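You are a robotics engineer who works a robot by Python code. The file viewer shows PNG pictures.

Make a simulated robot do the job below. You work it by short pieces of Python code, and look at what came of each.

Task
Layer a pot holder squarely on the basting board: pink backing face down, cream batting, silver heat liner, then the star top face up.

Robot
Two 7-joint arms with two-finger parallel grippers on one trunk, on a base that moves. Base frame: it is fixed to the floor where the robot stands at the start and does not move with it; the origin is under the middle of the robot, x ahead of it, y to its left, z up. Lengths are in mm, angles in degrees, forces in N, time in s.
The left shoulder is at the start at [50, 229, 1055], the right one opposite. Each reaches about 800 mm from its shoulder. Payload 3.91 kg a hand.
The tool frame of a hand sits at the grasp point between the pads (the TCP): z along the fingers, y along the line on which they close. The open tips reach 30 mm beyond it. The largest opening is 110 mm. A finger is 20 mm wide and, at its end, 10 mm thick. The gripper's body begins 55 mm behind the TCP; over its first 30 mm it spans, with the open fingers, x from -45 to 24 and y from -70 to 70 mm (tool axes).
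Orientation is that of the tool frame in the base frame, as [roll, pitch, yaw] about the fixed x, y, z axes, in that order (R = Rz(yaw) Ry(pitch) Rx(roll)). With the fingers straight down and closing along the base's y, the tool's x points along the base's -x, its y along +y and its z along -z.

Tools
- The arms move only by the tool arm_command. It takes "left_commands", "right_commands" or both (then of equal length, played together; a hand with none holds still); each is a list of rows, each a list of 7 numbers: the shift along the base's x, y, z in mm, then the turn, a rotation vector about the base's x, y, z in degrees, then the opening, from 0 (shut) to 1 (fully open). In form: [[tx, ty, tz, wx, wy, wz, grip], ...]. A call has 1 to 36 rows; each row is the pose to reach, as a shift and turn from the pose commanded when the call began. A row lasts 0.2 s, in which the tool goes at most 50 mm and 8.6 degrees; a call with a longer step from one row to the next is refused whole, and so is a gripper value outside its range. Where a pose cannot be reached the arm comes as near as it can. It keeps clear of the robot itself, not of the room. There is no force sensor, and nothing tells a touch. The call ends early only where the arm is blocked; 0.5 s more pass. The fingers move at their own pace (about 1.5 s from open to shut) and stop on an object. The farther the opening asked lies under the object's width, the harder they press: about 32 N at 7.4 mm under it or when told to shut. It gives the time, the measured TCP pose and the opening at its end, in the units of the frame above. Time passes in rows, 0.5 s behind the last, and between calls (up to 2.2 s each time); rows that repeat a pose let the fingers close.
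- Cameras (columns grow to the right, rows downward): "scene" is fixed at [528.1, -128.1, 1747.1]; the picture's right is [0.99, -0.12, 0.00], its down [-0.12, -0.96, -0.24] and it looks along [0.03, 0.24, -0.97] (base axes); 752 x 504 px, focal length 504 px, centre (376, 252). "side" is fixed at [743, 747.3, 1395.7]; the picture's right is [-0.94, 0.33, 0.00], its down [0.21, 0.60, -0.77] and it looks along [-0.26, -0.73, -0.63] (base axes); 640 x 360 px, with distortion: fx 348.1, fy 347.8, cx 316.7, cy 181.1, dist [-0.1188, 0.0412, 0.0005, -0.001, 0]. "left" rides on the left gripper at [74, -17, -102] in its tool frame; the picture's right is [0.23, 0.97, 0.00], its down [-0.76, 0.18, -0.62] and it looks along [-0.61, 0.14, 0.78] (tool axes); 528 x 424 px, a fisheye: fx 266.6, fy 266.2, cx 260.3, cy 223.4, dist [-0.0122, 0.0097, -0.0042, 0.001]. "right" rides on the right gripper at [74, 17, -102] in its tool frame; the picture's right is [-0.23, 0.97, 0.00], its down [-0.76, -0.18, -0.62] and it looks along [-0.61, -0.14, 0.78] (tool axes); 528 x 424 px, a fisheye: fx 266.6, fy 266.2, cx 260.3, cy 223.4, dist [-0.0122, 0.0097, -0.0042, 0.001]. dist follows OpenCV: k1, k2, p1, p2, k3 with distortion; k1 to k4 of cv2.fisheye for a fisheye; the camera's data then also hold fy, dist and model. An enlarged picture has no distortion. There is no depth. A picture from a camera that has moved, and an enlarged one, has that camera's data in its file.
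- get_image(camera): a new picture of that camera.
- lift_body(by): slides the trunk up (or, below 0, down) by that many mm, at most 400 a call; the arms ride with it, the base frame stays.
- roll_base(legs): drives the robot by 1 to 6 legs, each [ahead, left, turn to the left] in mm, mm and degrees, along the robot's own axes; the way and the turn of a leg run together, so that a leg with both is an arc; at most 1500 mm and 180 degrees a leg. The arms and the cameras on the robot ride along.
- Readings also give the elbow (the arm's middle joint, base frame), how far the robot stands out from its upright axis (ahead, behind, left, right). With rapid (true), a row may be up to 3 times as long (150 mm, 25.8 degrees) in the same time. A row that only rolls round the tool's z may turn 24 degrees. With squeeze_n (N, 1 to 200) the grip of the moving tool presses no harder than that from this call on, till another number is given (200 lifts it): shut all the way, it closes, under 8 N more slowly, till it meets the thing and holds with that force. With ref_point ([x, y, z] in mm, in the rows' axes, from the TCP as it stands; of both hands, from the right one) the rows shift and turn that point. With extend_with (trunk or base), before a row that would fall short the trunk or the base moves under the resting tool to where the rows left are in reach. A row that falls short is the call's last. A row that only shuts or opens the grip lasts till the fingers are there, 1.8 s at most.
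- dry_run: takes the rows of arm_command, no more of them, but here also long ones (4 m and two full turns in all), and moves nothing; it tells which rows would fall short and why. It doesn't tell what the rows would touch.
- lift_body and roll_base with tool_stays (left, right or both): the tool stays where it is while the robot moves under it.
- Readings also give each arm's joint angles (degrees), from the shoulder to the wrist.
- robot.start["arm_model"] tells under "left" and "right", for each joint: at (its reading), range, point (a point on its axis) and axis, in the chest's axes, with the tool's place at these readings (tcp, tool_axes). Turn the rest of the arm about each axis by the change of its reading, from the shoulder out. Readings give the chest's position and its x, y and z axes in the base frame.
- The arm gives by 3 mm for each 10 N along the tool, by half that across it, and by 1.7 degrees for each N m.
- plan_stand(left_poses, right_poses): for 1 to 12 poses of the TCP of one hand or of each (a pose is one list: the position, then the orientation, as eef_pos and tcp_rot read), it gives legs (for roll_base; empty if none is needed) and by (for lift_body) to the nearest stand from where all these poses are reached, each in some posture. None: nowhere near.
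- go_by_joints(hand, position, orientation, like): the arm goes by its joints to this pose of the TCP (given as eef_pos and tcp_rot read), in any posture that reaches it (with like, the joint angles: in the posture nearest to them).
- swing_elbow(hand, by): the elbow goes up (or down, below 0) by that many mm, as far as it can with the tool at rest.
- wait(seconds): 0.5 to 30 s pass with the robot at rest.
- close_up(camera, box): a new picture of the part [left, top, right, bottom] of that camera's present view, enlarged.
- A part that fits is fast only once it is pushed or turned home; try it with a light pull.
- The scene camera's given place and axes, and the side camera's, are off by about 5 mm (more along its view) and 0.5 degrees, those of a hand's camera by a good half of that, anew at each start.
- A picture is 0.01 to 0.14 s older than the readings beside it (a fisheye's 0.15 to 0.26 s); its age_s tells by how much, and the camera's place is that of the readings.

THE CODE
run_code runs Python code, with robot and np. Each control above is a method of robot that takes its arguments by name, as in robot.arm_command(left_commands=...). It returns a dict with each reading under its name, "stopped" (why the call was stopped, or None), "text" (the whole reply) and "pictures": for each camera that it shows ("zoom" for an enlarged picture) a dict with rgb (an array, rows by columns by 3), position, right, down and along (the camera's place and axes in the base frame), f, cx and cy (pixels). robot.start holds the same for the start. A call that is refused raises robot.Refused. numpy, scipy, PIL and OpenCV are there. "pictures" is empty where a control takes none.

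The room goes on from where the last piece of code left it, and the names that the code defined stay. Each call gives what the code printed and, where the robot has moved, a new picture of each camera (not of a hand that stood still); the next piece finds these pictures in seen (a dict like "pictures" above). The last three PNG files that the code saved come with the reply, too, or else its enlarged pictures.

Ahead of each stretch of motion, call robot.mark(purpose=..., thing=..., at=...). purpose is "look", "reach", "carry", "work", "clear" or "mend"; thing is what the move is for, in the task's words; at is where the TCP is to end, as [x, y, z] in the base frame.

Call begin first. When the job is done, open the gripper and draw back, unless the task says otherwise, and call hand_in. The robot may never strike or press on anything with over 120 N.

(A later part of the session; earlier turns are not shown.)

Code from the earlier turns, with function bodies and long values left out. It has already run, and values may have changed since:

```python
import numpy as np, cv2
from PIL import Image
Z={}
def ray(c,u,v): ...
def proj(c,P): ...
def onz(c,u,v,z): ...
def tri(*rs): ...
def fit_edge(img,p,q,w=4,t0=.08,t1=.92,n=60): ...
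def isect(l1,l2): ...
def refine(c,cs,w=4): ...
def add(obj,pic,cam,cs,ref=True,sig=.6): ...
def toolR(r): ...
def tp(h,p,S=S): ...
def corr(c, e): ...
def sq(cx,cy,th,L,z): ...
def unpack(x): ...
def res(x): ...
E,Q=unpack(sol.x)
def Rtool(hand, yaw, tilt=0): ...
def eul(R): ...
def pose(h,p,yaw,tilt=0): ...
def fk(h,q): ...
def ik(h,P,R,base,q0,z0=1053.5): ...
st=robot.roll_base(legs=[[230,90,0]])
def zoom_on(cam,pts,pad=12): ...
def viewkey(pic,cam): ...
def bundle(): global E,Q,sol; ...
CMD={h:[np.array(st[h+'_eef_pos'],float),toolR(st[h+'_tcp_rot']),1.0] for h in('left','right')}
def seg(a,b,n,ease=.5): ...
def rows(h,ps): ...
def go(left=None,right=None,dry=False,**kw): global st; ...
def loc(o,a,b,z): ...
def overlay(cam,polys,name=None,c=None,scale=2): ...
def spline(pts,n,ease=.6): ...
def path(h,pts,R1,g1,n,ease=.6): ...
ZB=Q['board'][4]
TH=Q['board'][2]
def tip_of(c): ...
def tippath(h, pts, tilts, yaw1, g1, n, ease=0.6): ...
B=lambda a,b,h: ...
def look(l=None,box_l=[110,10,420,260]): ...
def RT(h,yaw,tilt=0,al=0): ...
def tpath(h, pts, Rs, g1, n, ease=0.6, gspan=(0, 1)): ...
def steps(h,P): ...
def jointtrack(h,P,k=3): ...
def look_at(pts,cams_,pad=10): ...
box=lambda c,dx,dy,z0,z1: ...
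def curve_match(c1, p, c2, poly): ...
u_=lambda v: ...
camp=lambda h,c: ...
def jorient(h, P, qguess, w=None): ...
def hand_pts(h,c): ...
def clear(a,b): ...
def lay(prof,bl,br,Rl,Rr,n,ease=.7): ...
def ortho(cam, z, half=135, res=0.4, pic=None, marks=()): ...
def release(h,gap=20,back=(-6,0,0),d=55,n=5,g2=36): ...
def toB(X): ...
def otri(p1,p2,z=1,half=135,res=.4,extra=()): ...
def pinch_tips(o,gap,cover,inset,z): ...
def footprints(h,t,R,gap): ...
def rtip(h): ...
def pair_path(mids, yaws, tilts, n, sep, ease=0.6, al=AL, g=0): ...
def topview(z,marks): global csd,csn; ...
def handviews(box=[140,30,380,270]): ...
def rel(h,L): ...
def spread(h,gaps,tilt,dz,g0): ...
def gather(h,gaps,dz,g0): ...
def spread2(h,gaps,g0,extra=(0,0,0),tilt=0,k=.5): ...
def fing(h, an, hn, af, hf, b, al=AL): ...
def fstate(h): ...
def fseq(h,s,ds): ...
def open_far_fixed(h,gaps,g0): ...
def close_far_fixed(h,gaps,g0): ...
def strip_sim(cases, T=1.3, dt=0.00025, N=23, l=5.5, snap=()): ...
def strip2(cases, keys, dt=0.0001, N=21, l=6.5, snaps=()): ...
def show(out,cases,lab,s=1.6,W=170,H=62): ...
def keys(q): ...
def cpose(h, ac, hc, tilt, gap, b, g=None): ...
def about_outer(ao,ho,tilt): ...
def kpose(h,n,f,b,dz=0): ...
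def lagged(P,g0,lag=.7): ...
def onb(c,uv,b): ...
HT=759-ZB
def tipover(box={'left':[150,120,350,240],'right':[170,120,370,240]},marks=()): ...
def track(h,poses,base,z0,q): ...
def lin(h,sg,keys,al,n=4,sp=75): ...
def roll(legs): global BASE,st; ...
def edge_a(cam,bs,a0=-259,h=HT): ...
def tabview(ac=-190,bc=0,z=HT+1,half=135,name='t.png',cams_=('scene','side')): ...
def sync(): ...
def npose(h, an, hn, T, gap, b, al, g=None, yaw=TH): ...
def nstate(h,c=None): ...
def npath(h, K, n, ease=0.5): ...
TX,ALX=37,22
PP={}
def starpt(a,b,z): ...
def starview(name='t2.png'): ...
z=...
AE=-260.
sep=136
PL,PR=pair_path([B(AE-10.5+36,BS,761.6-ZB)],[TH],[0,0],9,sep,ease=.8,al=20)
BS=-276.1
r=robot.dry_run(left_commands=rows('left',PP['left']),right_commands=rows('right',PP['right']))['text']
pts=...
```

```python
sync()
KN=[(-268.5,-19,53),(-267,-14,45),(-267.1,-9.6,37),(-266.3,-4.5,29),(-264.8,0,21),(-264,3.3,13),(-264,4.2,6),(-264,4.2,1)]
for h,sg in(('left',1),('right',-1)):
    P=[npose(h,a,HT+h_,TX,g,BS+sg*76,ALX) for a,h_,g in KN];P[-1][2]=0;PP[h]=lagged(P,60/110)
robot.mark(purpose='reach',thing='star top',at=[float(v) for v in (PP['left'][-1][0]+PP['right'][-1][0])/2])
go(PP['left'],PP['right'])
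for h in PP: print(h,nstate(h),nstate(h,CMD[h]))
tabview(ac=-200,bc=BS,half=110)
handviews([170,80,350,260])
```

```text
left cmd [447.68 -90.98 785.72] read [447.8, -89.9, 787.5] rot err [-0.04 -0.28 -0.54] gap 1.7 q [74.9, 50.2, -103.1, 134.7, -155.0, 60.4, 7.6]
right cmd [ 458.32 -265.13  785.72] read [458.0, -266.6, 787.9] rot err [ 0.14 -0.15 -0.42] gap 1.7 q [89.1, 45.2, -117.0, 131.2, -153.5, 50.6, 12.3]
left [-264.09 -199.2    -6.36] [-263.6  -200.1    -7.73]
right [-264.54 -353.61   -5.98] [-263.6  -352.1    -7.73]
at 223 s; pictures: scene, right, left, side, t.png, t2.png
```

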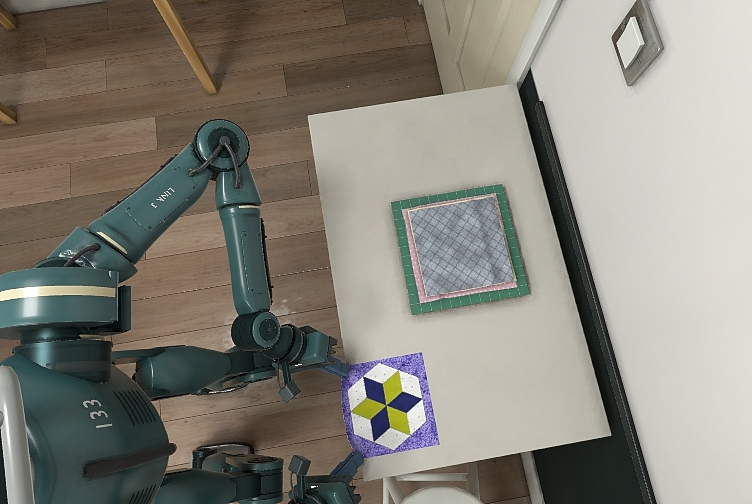

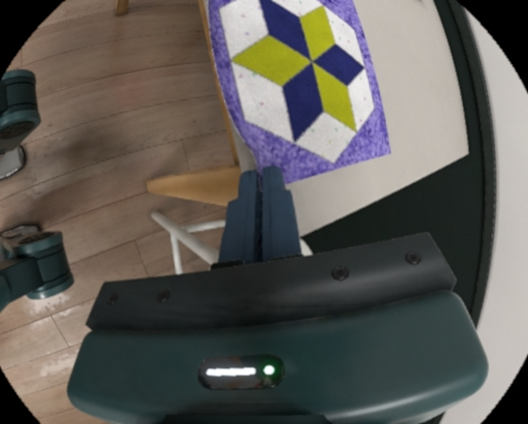

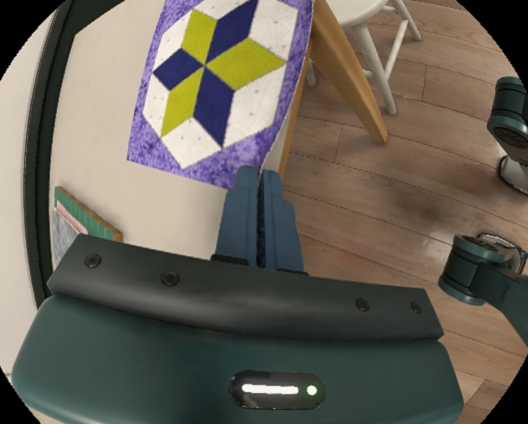

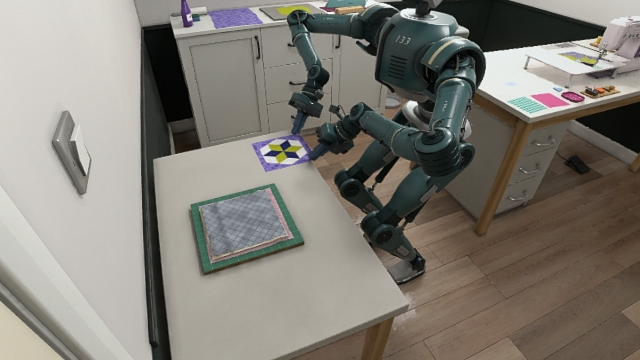

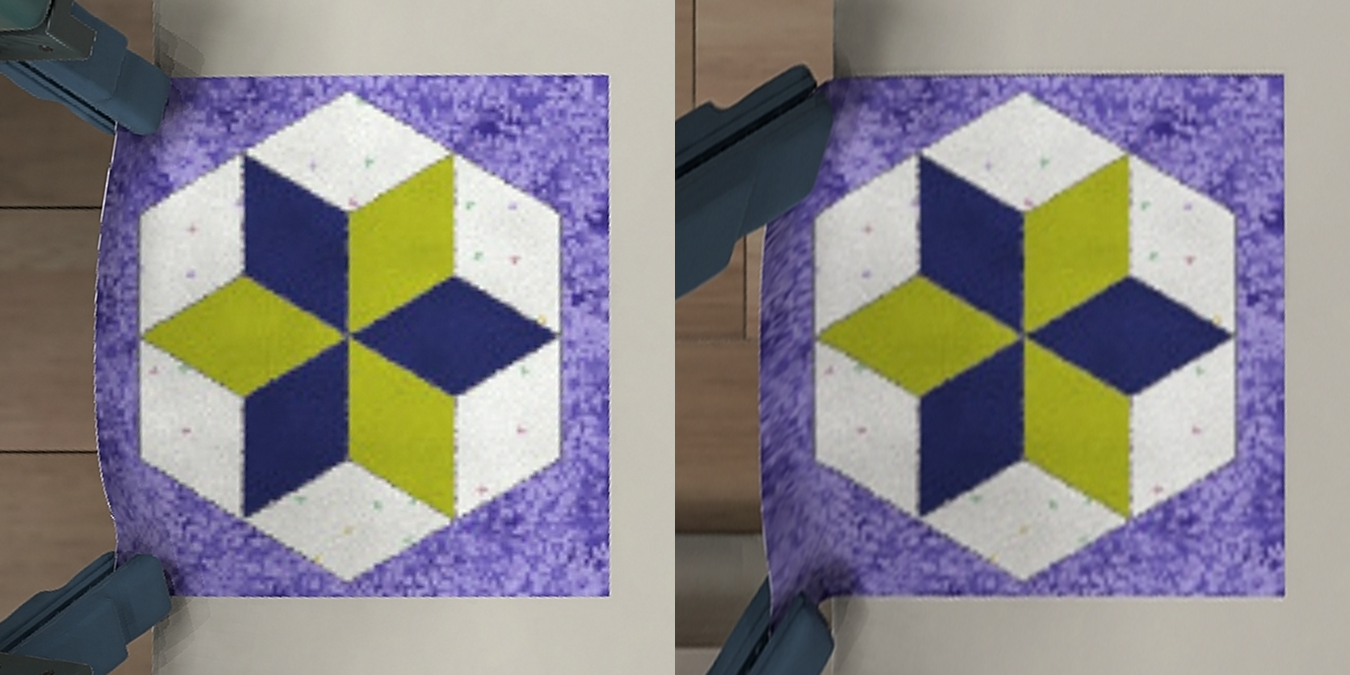

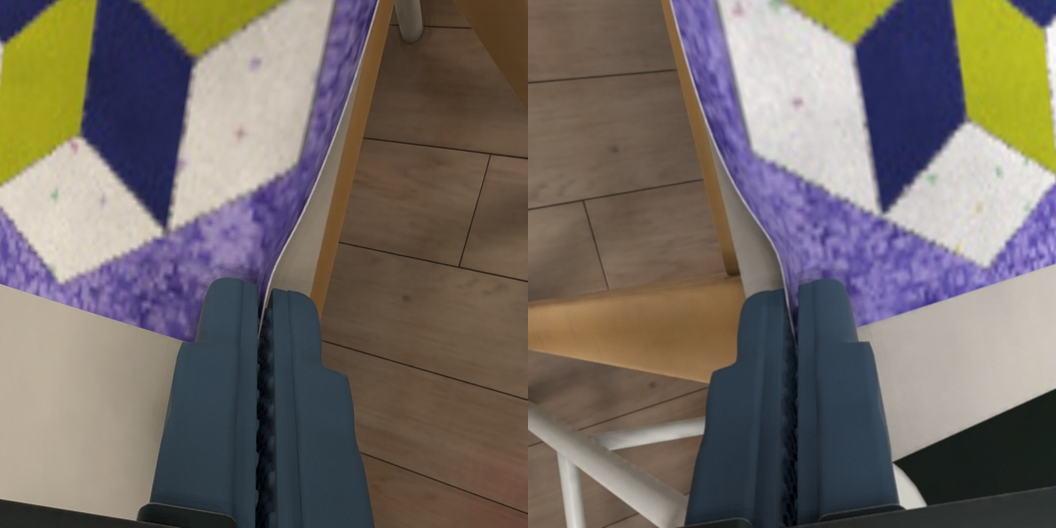

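```python
sync();l_,r_=tip_of(CMD['left']),tip_of(CMD['right']);sep=np.linalg.norm((l_-r_)[:2]);bm=toB((l_+r_)/2)[1];print(sep,bm)
W=[(-258,bm,HT+30),(-234,bm,HT+73),(-197,bm,HT+122),(-160,bm,HT+165),(-110,bm,184)]
PL,PR=pair_path([B(*w) for w in W],[TH]*5,[TX,TX,TX,38,39,40],18,sep-.5,ease=.8,al=ALX)
steps('left',PL)
robot.mark(purpose='carry',thing='star top',at=[float(v) for v in B(-85,1,207)])
go(PL,PR)
if min(st['left_finger_gap'],st['right_finger_gap'])>1:
    sync();roll([[45,277,0]])
    for h in PP: print(h,nstate(h))
    m=toB((rtip('left')+rtip('right'))/2)
    pts=[B(m[0]+a,b,h) for a in(-30,40) for b in(-95,95) for h in(5,190)]
    Z['zside']=zoom_on('side',pts,6);Image.fromarray(Z['zside']['rgb']).resize((1280,716),Image.LANCZOS).save('zside.png')
    handviews([120,0,400,260])
```

```text
154.51790085455644 -276.28648597355505
left max step 19.4 0.3
left cmd [599.81 -80.87 976.54] read [600.2, -82.1, 973.9] rot err [-0.08  0.25 -0.11] gap 1.7 q [100.0, 44.2, -91.1, 108.7, -109.9, 58.0, -22.6]
right cmd [ 610.57 -257.03  976.54] read [611.7, -256.9, 975.9] rot err [ 0.48  0.2  -0.14] gap 1.7 q [114.2, 37.1, -109.6, 103.0, -98.7, 42.8, -26.6]
left [650.77 192.69 973.9 ] [644.4, 191.8, 974.7] 1.7
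right [661.66  17.85 975.9 ] [656.3, 18.1, 975.7] 1.7
[102.5  87.7  -0.1] [  99.2   86.7 1048.4] None
left [-49.66  70.08 181.55]
right [-48.25 -81.35 182.66]
at 231 s; pictures: scene, right, left, side, zside.png, t2.png
```

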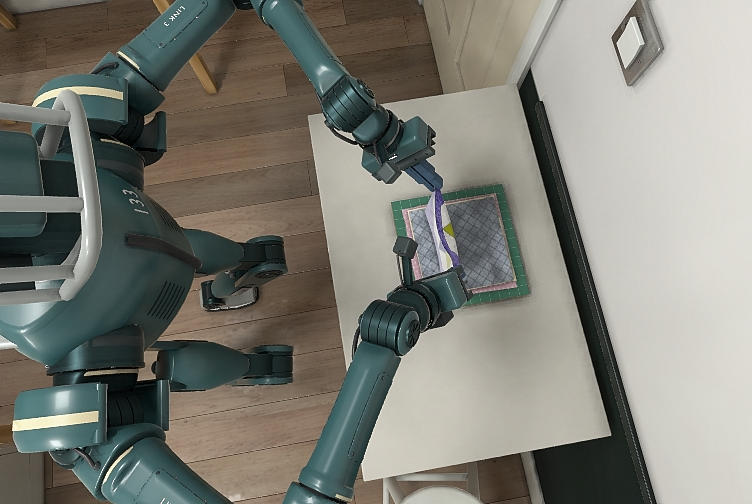

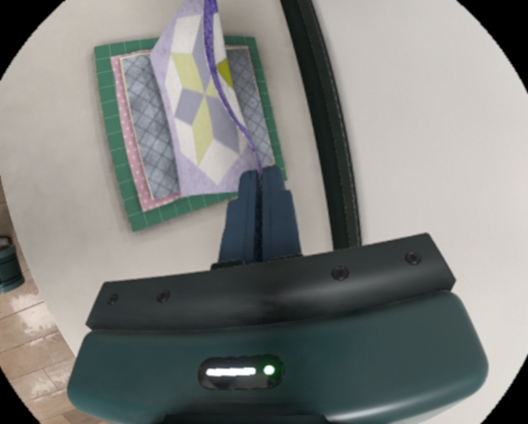

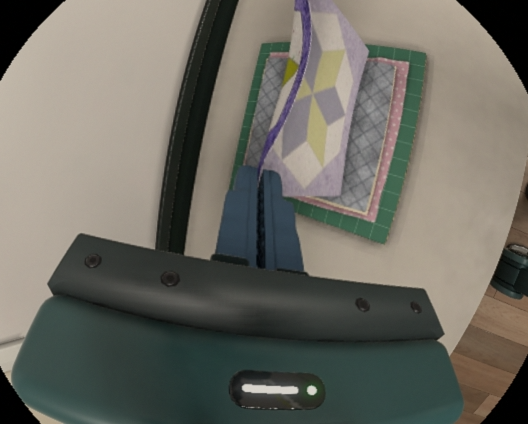

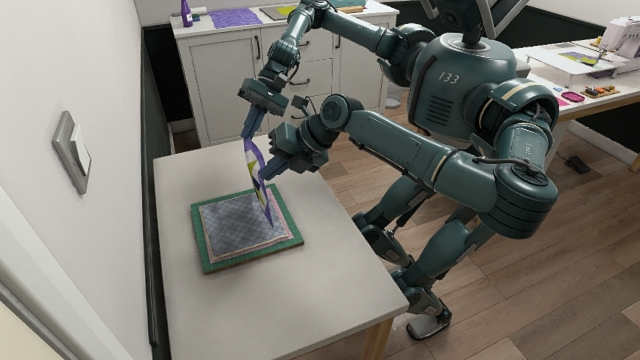

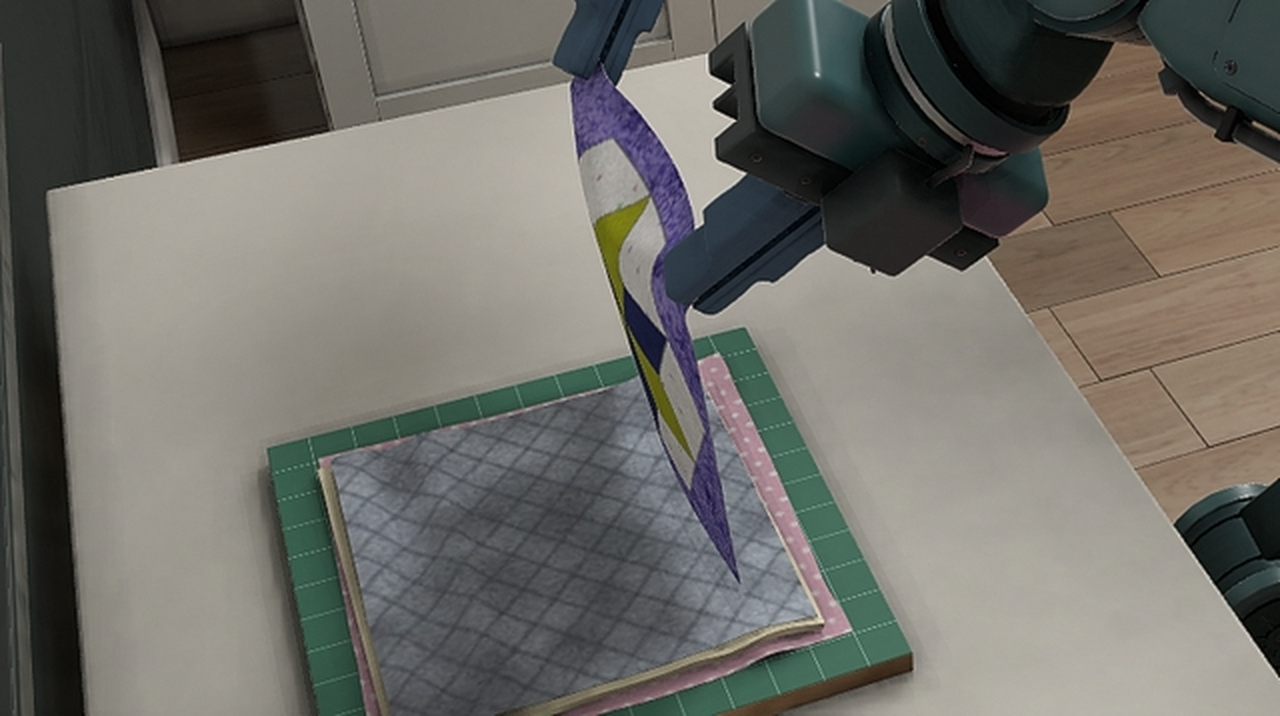

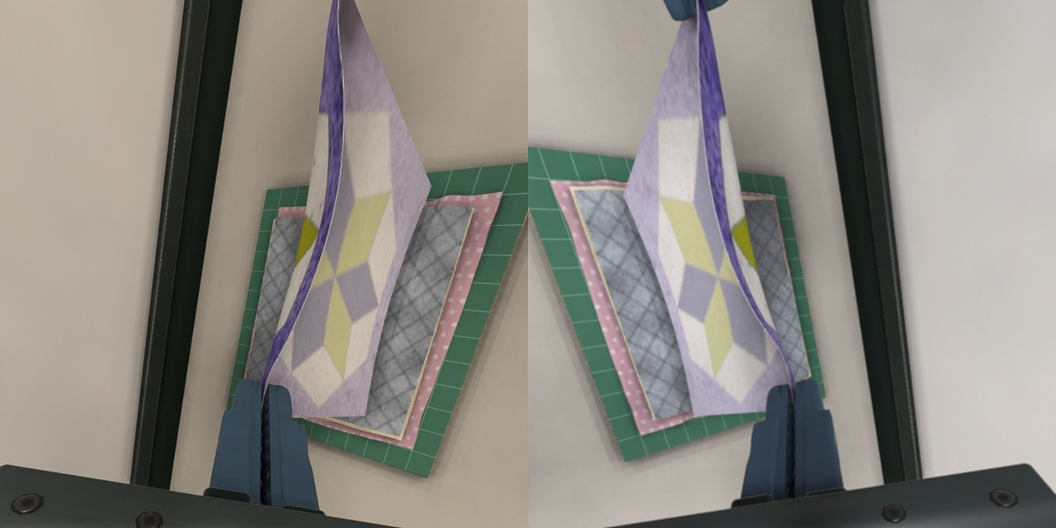

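```python
cl_,cr_,cs_=corr(Z['zleft'],E['left']),corr(Z['zright'],E['right']),corr(Z['zside'],E['side'])
X,e=tri(ray(cl_,366,416),ray(cr_,624-528,197),ray(cs_,739/2,583/2));print('L',toB(X),e)
X,e=tri(ray(cl_,431,187),ray(cr_,692-528,415));print('R',toB(X),e)
for uv in[(372,370),(382,330),(395,280),(412,235)]: print(toB(onz(cl_,*uv,ZB+28)))
for uv in[(685,370),(672,320),(658,270),(642,230)]: print(toB(onz(cr_,uv[0]-528,uv[1],ZB+28)))
print(toB(tip_of(CMD['left'])),toB(tip_of(CMD['right'])))
```

```text
L [-57.24  77.01  27.21] [np.float64(1.7745617999874035), np.float64(0.8072706338787938), np.float64(1.4422562956388052)]
R [-57.01 -90.33  30.28] [np.float64(0.5470519401147412), np.float64(0.5470519401147347)]
[-52.18  40.5   28.  ]
[-50.79   8.54  28.  ]
[-49.53 -28.98  28.  ]
[-52.38 -60.52  28.  ]
[-51.37 -52.44  28.  ]
[-49.71 -11.87  28.  ]
[-48.95  25.88  28.  ]
[-51.96  54.11  28.  ]
[-42.49  70.6  181.36] [-42.21 -82.11 183.36]
at 231 s; pictures: none, as the robot has not moved
```

```python
sync()
PL,PR=pair_path([B(25,-1.5,182),B(93.5,1.5,174)],[TH]*2,[40,41,42],14,sep+.3,ease=1,al=ALX)
steps('left',PL)
robot.mark(purpose='carry',thing='star top',at=[float(v) for v in (PL[-1][0]+PR[-1][0])/2])
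go(PL,PR)
for h in PP: print(h,nstate(h))
pts=[B(a,b,h) for a in(60,115) for b in(-95,95) for h in(5,70)]
Z['zside']=zoom_on('side',pts,6);Image.fromarray(Z['zside']['rgb']).resize((1280,716),Image.LANCZOS).save('zside.png')
handviews([200,20,440,260])
```

```text
left max step 15.2 0.7
left cmd [785.24 209.17 965.9 ] read [785.2, 207.9, 964.1] rot err [-0.06  0.37  0.03] gap 1.7 q [94.5, 30.0, -88.5, 71.2, -100.2, 50.2, -49.5]
right cmd [796.05  32.2  965.9 ] read [796.5, 31.1, 965.7] rot err [0.39 0.19 0.19] gap 1.7 q [101.1, 20.0, -101.5, 61.8, -83.0, 42.0, -58.8]
left [ 92.62  77.64 171.53]
right [ 93.15 -76.83 173.26]
at 235 s; pictures: scene, right, left, side, zside.png, t2.png
```

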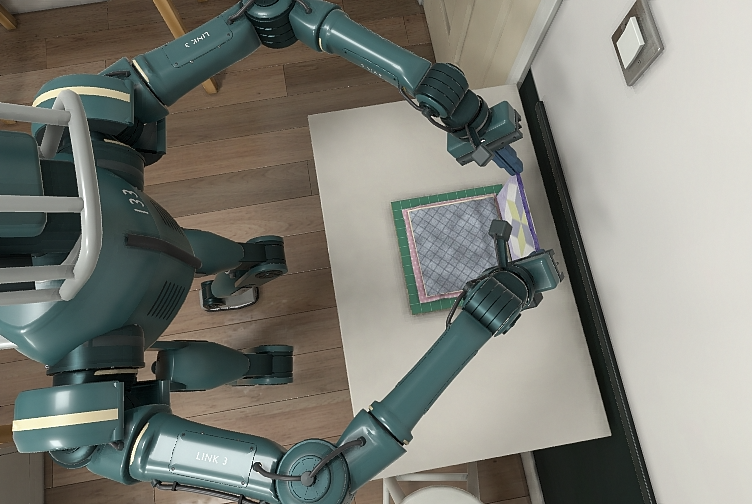

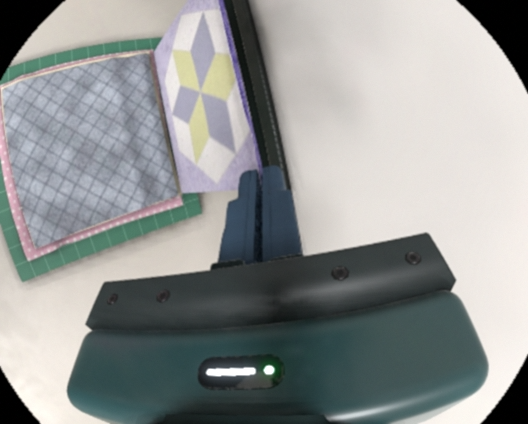

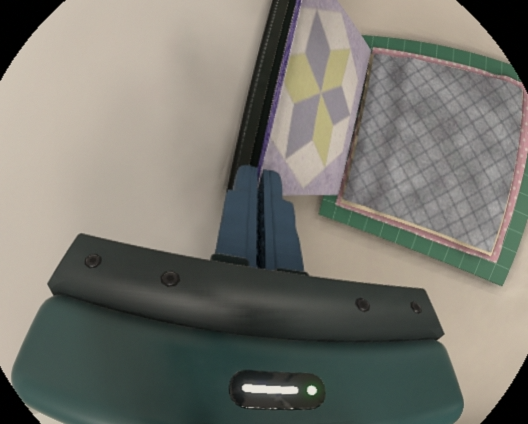

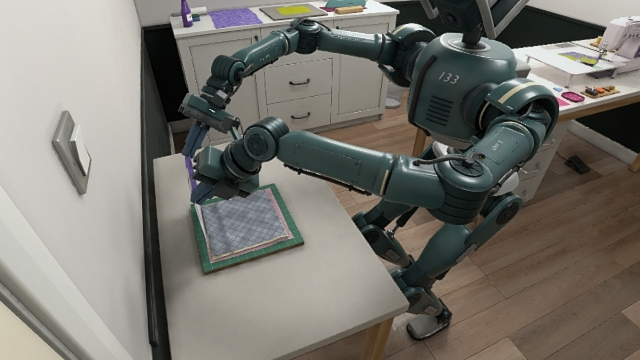

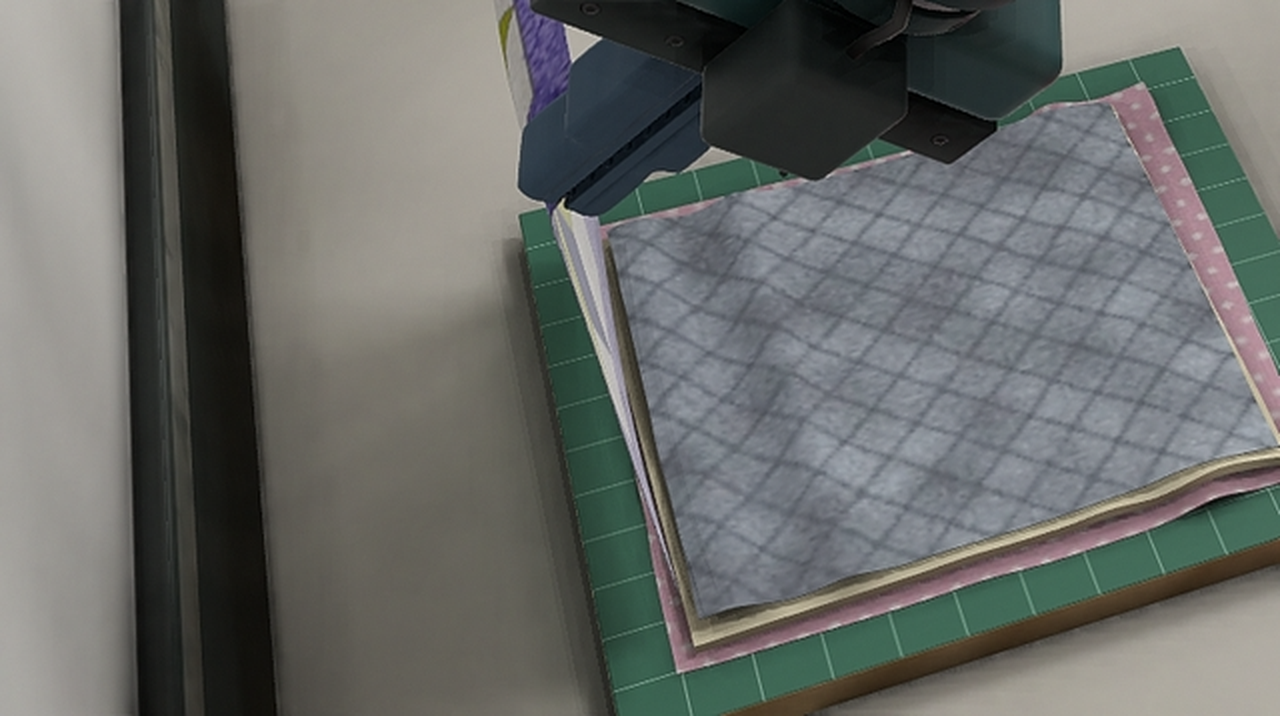

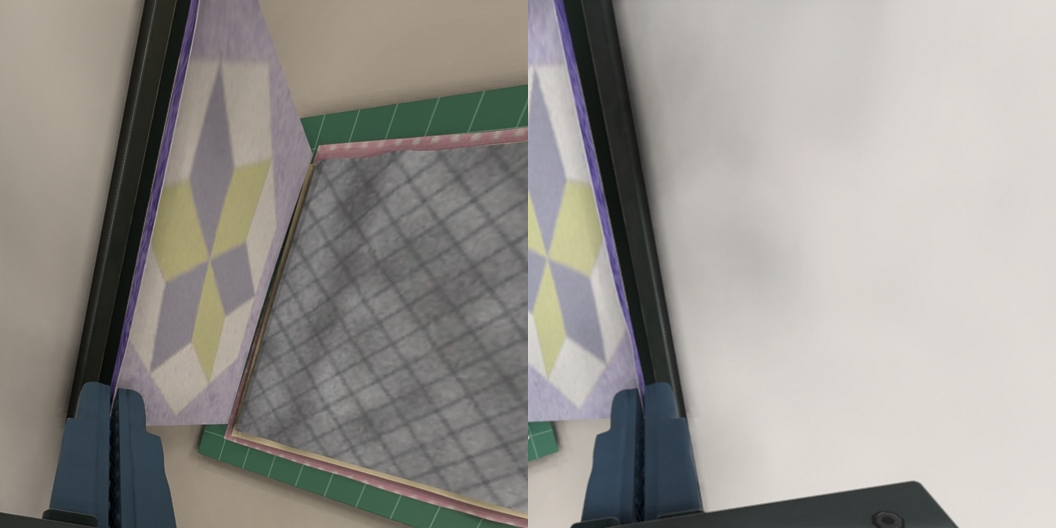

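```python
Z['zright']=robot.close_up(camera='right',box=[88,20,328,260])['pictures']['zoom']
Z['zleft']=robot.close_up(camera='left',box=[200,20,440,260])['pictures']['zoom']
Image.fromarray(np.hstack([Z['zleft']['rgb'],Z['zright']['rgb']])).resize((1584,792),Image.LANCZOS).save('t2.png')
cl_,cr_,cs_=corr(Z['zleft'],E['left']),corr(Z['zright'],E['right']),corr(Z['zside'],E['side'])
print(onb(cs_,(680,592),85.5))
for uv in[(230,424),(250,340),(277,250),(311,160)]: print(toB(onz(cl_,*uv,ZB+19)))
print('silver corner',toB(onz(cl_,236,431,ZB+9)),toB(onz(cl_,315,165,ZB+9)))
```

```text
[92.98 85.5  19.3 ]
[93.09 86.41 19.  ]
[96.81 27.07 19.  ]
[ 96.79 -30.38  19.  ]
[ 92.56 -81.19  19.  ]
silver corner [90.34 91.17  9.  ] [ 92.34 -83.25   9.  ]
at 235 s; pictures: t2.png
```

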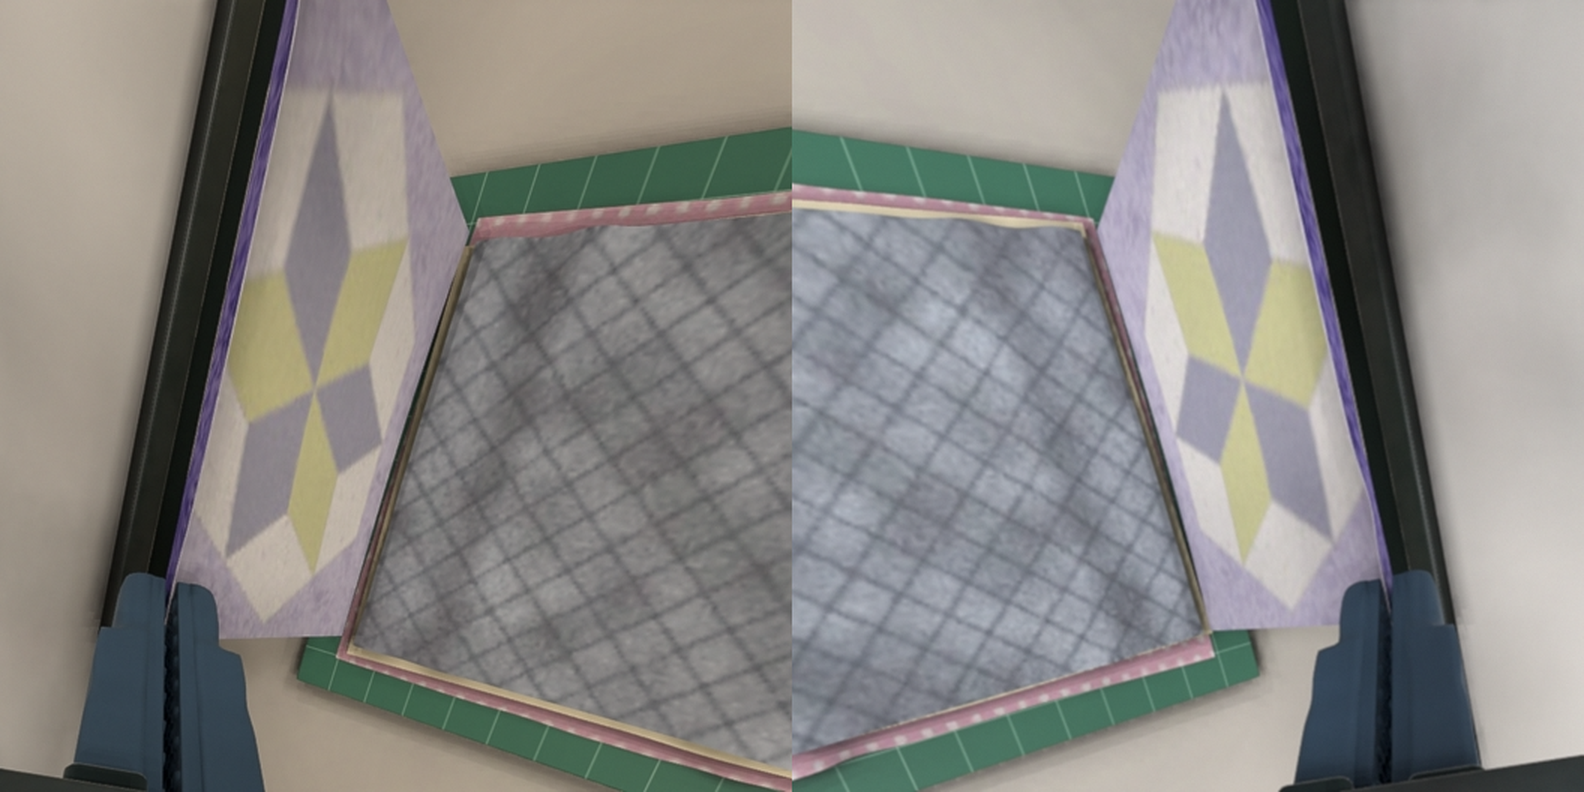

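```python
W=[(89.5,167.5),(86,162),(80,159),(70,155.5),(58,148.5),(42,135.5),(21,117.5),(2,99),(-21.5,73),(-40,48),(-53,33),(-60.5,24.5)]
PL,PR=pair_path([B(a+.6,2.2,h_+1.3) for a,h_ in W],[TH]*12,[42,42,42,42,42,41,40,39,38,TX,TX,TX,TX],26,sep+.3,ease=.6,al=ALX)
steps('left',PL)
robot.mark(purpose='carry',thing='star top',at=[float(v) for v in (PL[-1][0]+PR[-1][0])/2])
go(PL,PR)
for h in PP: print(h,nstate(h),nstate(h,CMD[h]))
topview(8,[(3.5,1.5,170)])
handviews([120,20,400,300])
pts=[B(a,b,h) for a in(-100,110) for b in(70,100) for h in(0,30)]
Z['zside']=zoom_on('side',pts,4);Image.fromarray(Z['zside']['rgb']).resize((1280,716),Image.LANCZOS).save('zside.png')
```

```text
left max step 10.6 0.6
left cmd [633.95 200.63 819.24] read [632.8, 200.5, 817.3] rot err [-0.15  0.22 -0.29] gap 1.7 q [83.3, 45.4, -97.8, 108.9, -129.2, 46.9, -15.0]
right cmd [644.76  23.66 819.24] read [643.2, 22.8, 820.7] rot err [ 0.55 -0.13 -0.05] gap 1.7 q [96.8, 35.0, -114.5, 102.9, -123.8, 34.9, -11.2]
left [-61.88  79.42  23.31] [-59.9   79.61  25.8 ]
right [-62.11 -75.77  26.9 ] [-59.9  -75.21  25.8 ]
at 241 s; pictures: scene, right, left, side, t.png, t2.png, zside.png
```

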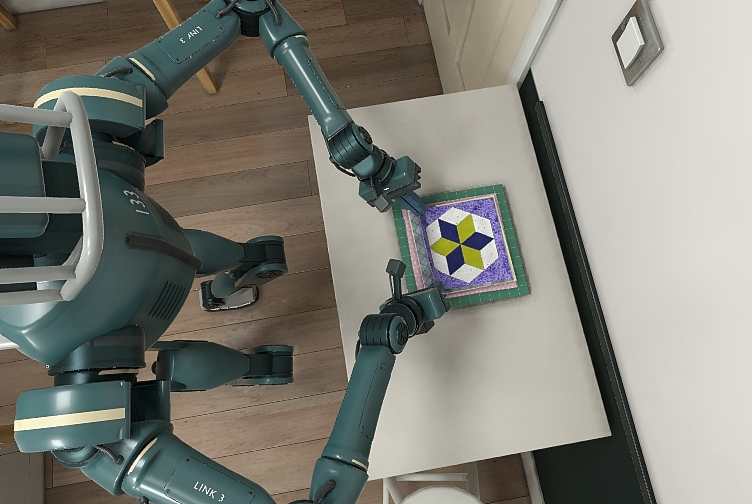

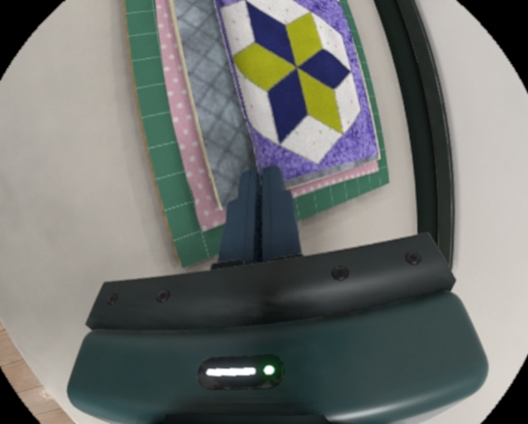

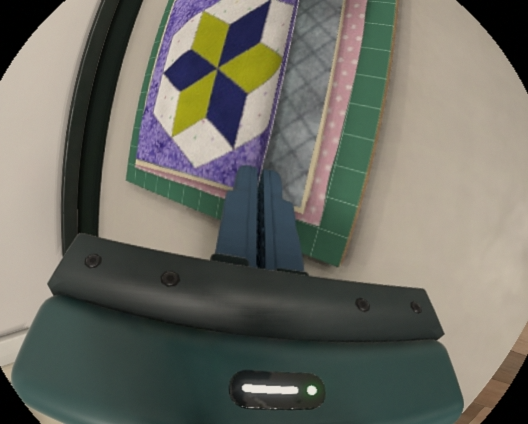

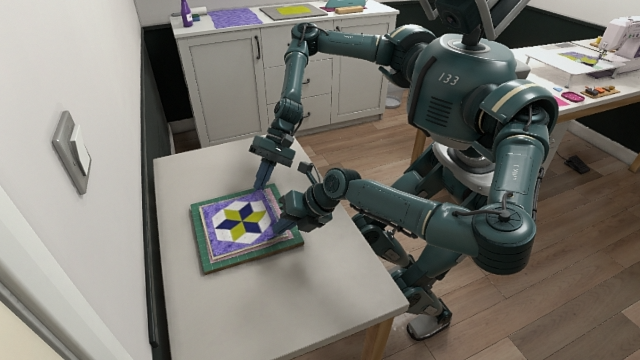

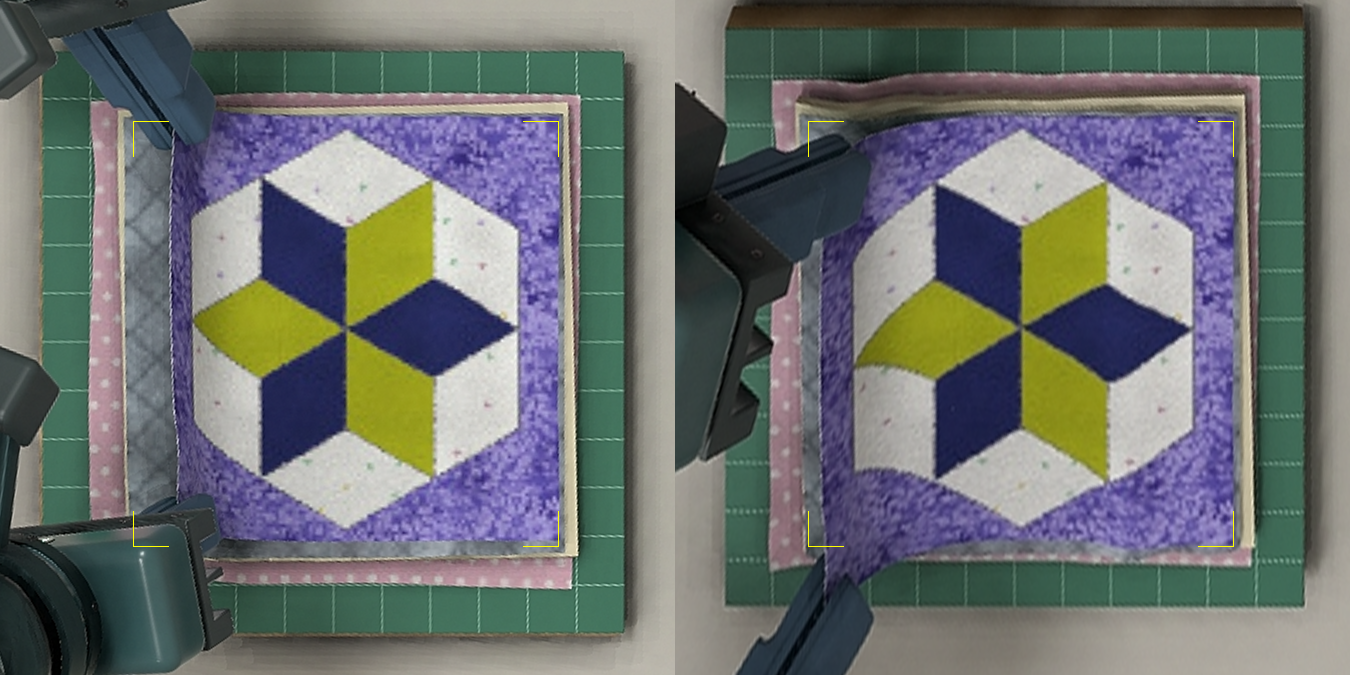

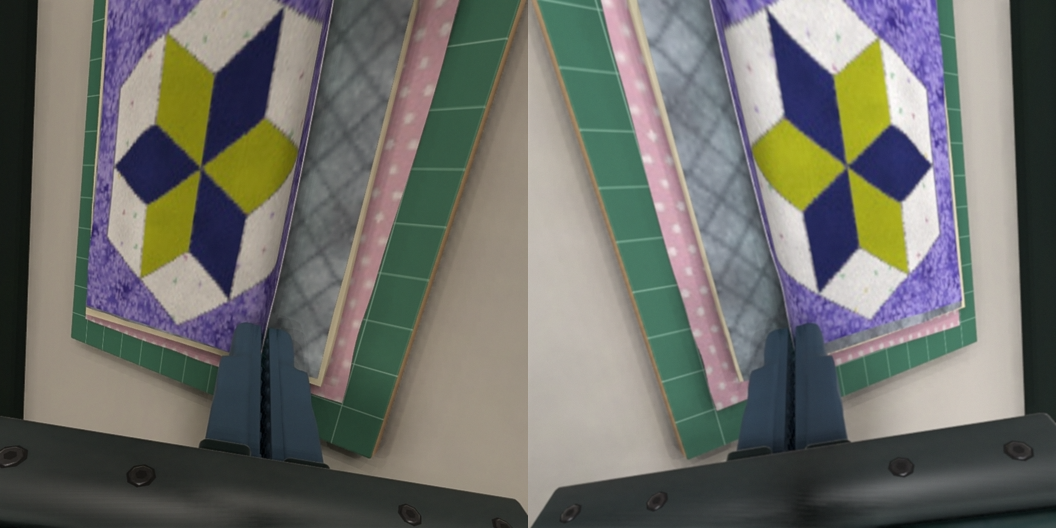

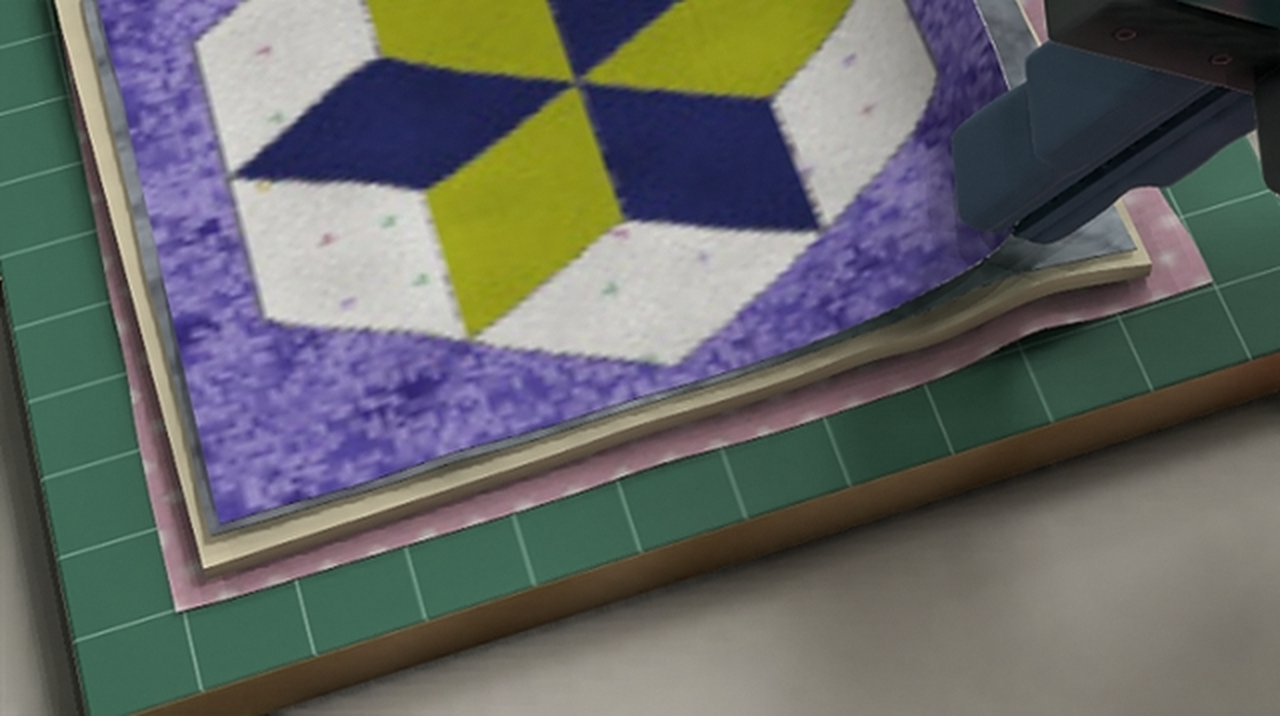

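```python
for h,sg in(('left',1),('right',-1)):
    b0=nstate(h,CMD[h])[1];dz={'left':1,'right':-.5}[h]
    K=[(-61,24.8,0,-.6),(-62,23.6,0,-1.5),(-62.6,22.6,0,-2.3),(-62.8,22.3,0,-2.4),(-63,22.3,5,-2.4),(-63.3,22.3,11,-2.4),(-65.5,22,16,-2.4),(-69.5,21.7,20,-2.4),(-75.5,21.7,22,-2.4),(-82.5,22.3,24,-2.4),(-89,24.5,26,-2.4),(-95,29,28,-2.4),(-99,35,30,-2.4)]
    P=[npose(h,a,h_+dz,TX,g,b0+db,ALX) for a,h_,g,db in K];PP[h]=lagged(P,0)
robot.mark(purpose='clear',thing='star top',at=[float(v) for v in (PP['left'][-1][0]+PP['right'][-1][0])/2])
go(PP['left'],PP['right'])
topview(8,[(3.5,1.5,170)])
handviews([120,20,400,300])
pts=[B(a,b,h) for a in(-100,110) for b in(70,100) for h in(0,30)]
Z['zside']=zoom_on('side',pts,4);Image.fromarray(Z['zside']['rgb']).resize((1280,716),Image.LANCZOS).save('zside.png')
```

```text
left cmd [607.03 196.58 838.47] read [605.8, 196.9, 837.0] rot err [-0.22  0.43 -0.15] gap 29.8 q [84.0, 47.5, -96.3, 115.8, -130.3, 51.4, -11.6]
right cmd [617.83  19.61 836.97] read [616.5, 19.4, 836.2] rot err [ 0.53 -0.04 -0.12] gap 30.4 q [98.7, 38.3, -114.0, 110.1, -125.8, 38.3, -7.9]
at 244 s; pictures: scene, right, left, side, t.png, t2.png, zside.png
```

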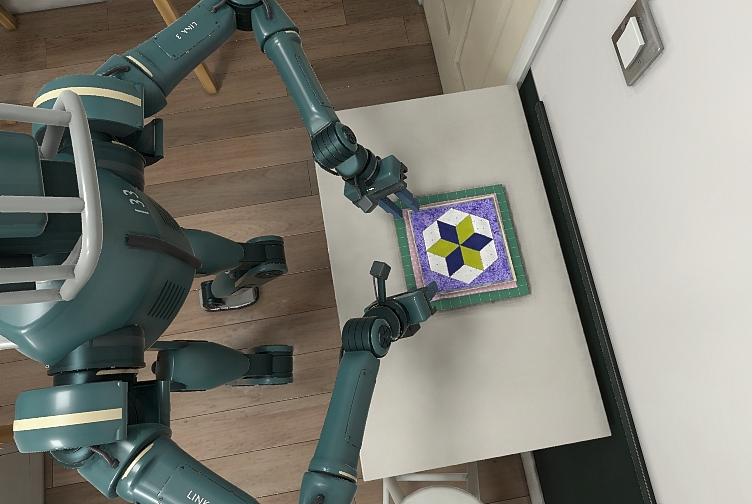

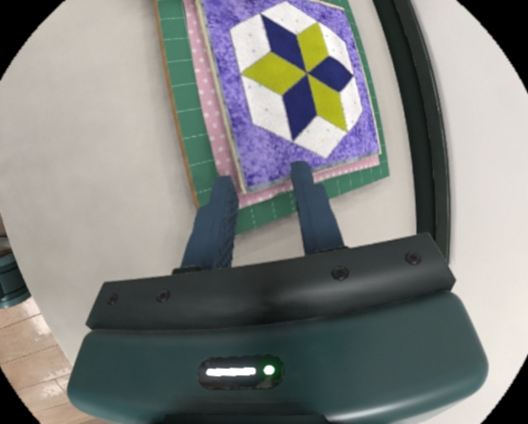

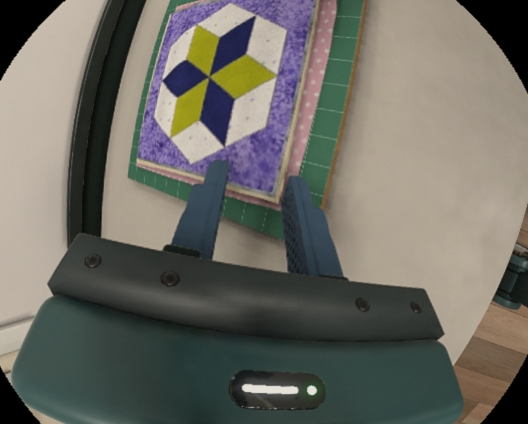

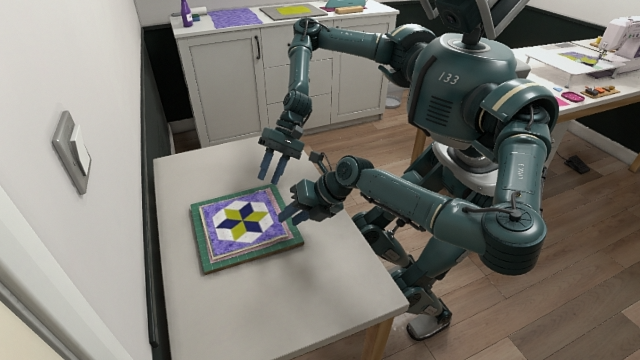

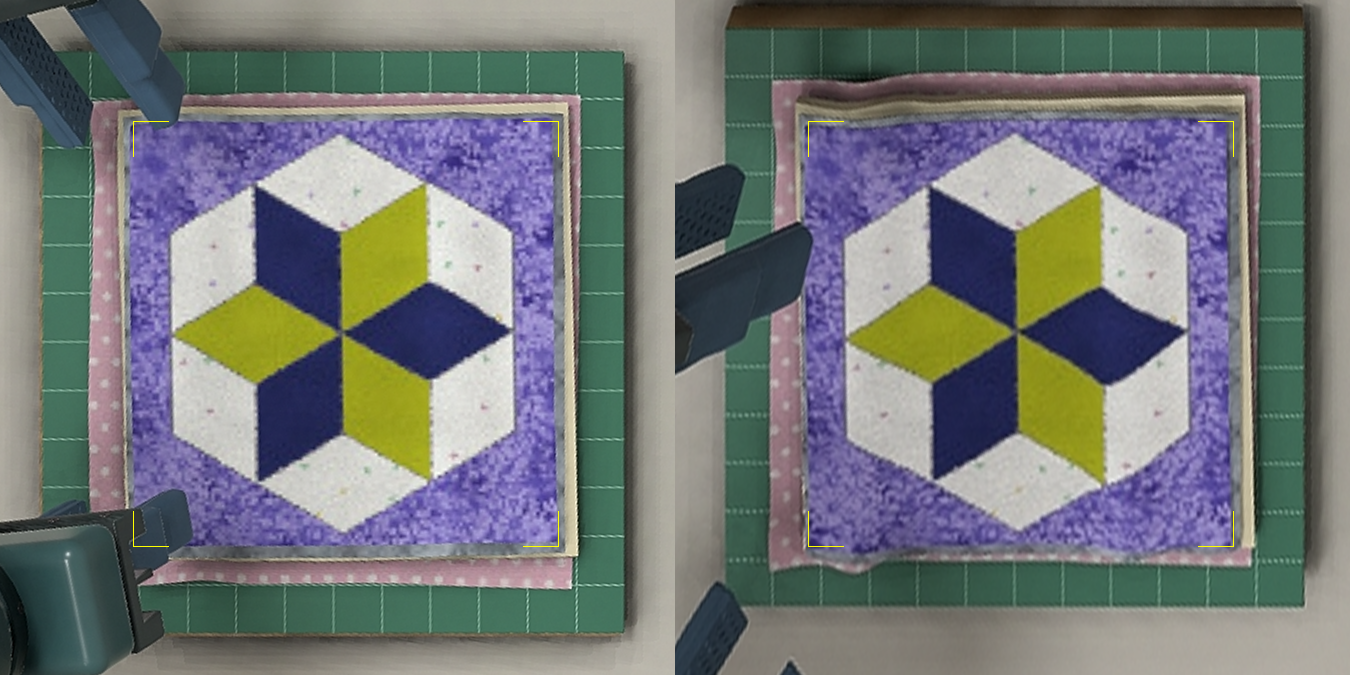

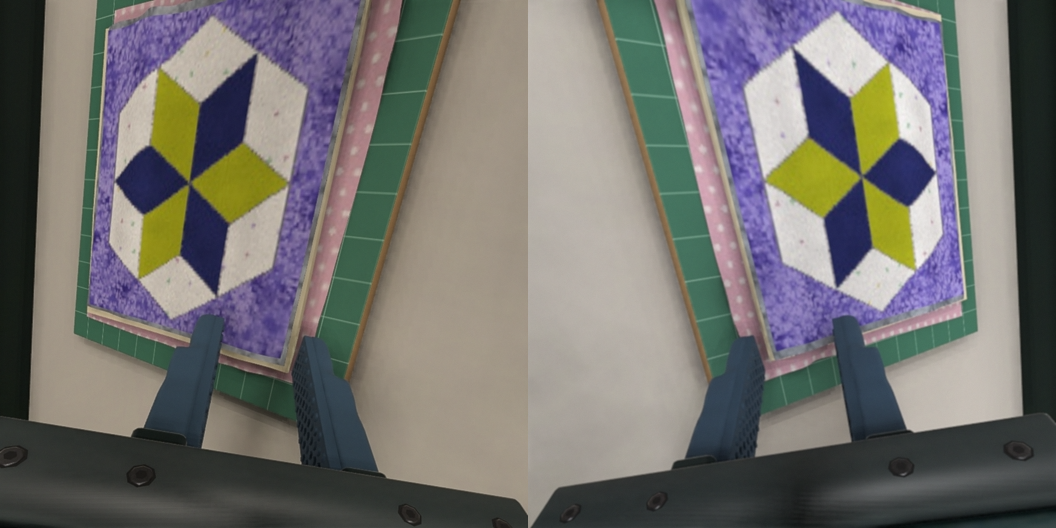

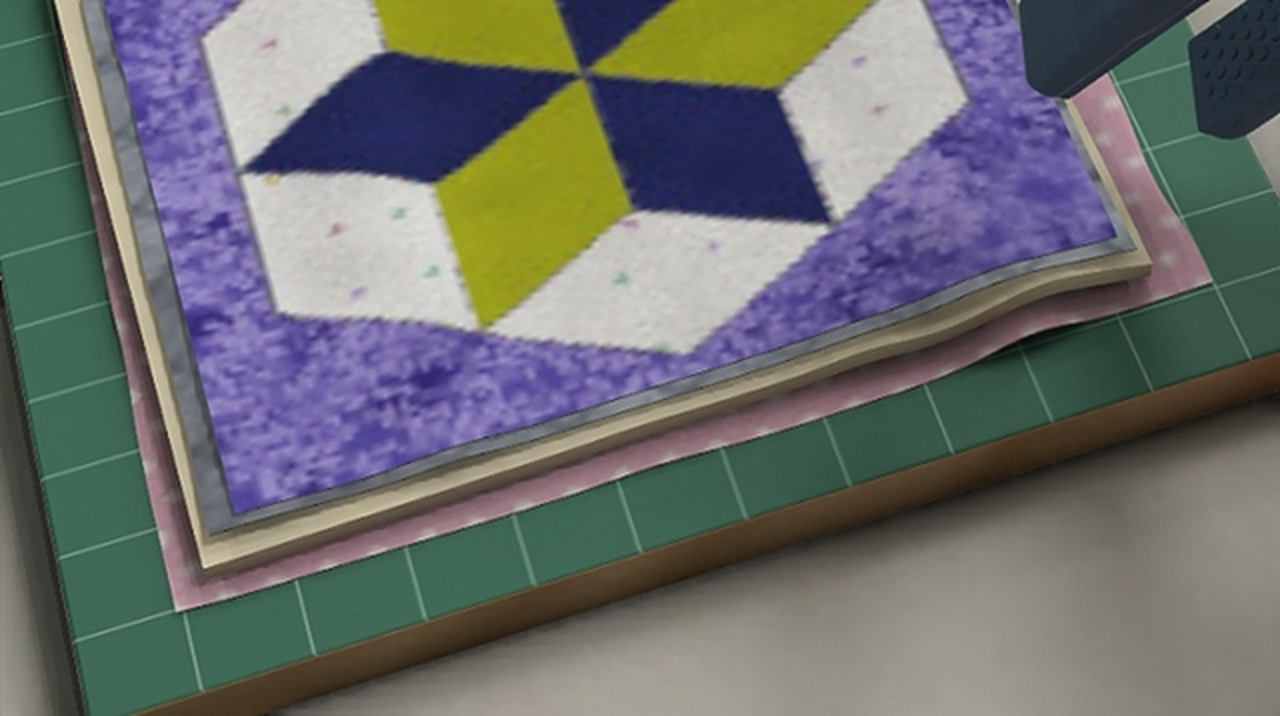

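```python
sync()
for h,sg in(('left',1),('right',-1)):
    n0=nstate(h);g0=st[h+'_finger_gap'];bb=sg*70+1.5
    K=[(n0[0],n0[2],TX,g0,n0[1],ALX),(-80,38,TX,10,(n0[1]+bb)/2,ALX),(-64,33,TX,0,bb,ALX),(-60.5,25,TX,0,bb,ALX)]
    PP[h]=npath(h,K,6,.3)+[npose(h,a,h_,TX,0,bb,ALX) for a,h_ in[(-60.5,21),(-61,17.5),(-61.7,15),(-62.2,13.8),(-62.2,13.8)]]
robot.mark(purpose='work',thing='pot holder layers',at=[float(v) for v in (PP['left'][-1][0]+PP['right'][-1][0])/2])
go(PP['left'],PP['right'])
for h in PP: print(h,nstate(h))
pts=[B(a,b,h) for a in(-100,110) for b in(70,100) for h in(0,30)]
Z['zside']=zoom_on('side',pts,4);Image.fromarray(Z['zside']['rgb']).resize((1280,716),Image.LANCZOS).save('zside.png')
topview(8,[(2,1.5,170)])
```

```text
left cmd [632.15 192.39 807.24] read [632.4, 191.5, 808.5] rot err [-0.16  0.22  0.01] gap 0.2 q [81.3, 43.6, -97.6, 107.8, -131.8, 47.1, -13.3]
right cmd [642.05  30.22 807.24] read [644.1, 31.1, 807.1] rot err [ 0.5   0.06 -0.09] gap 0.0 q [95.0, 33.3, -115.0, 101.7, -126.8, 34.4, -8.5]
left [-62.17  70.54  14.96]
right [-60.09 -67.58  13.75]
at 247 s; pictures: scene, right, left, side, zside.png, t.png
```

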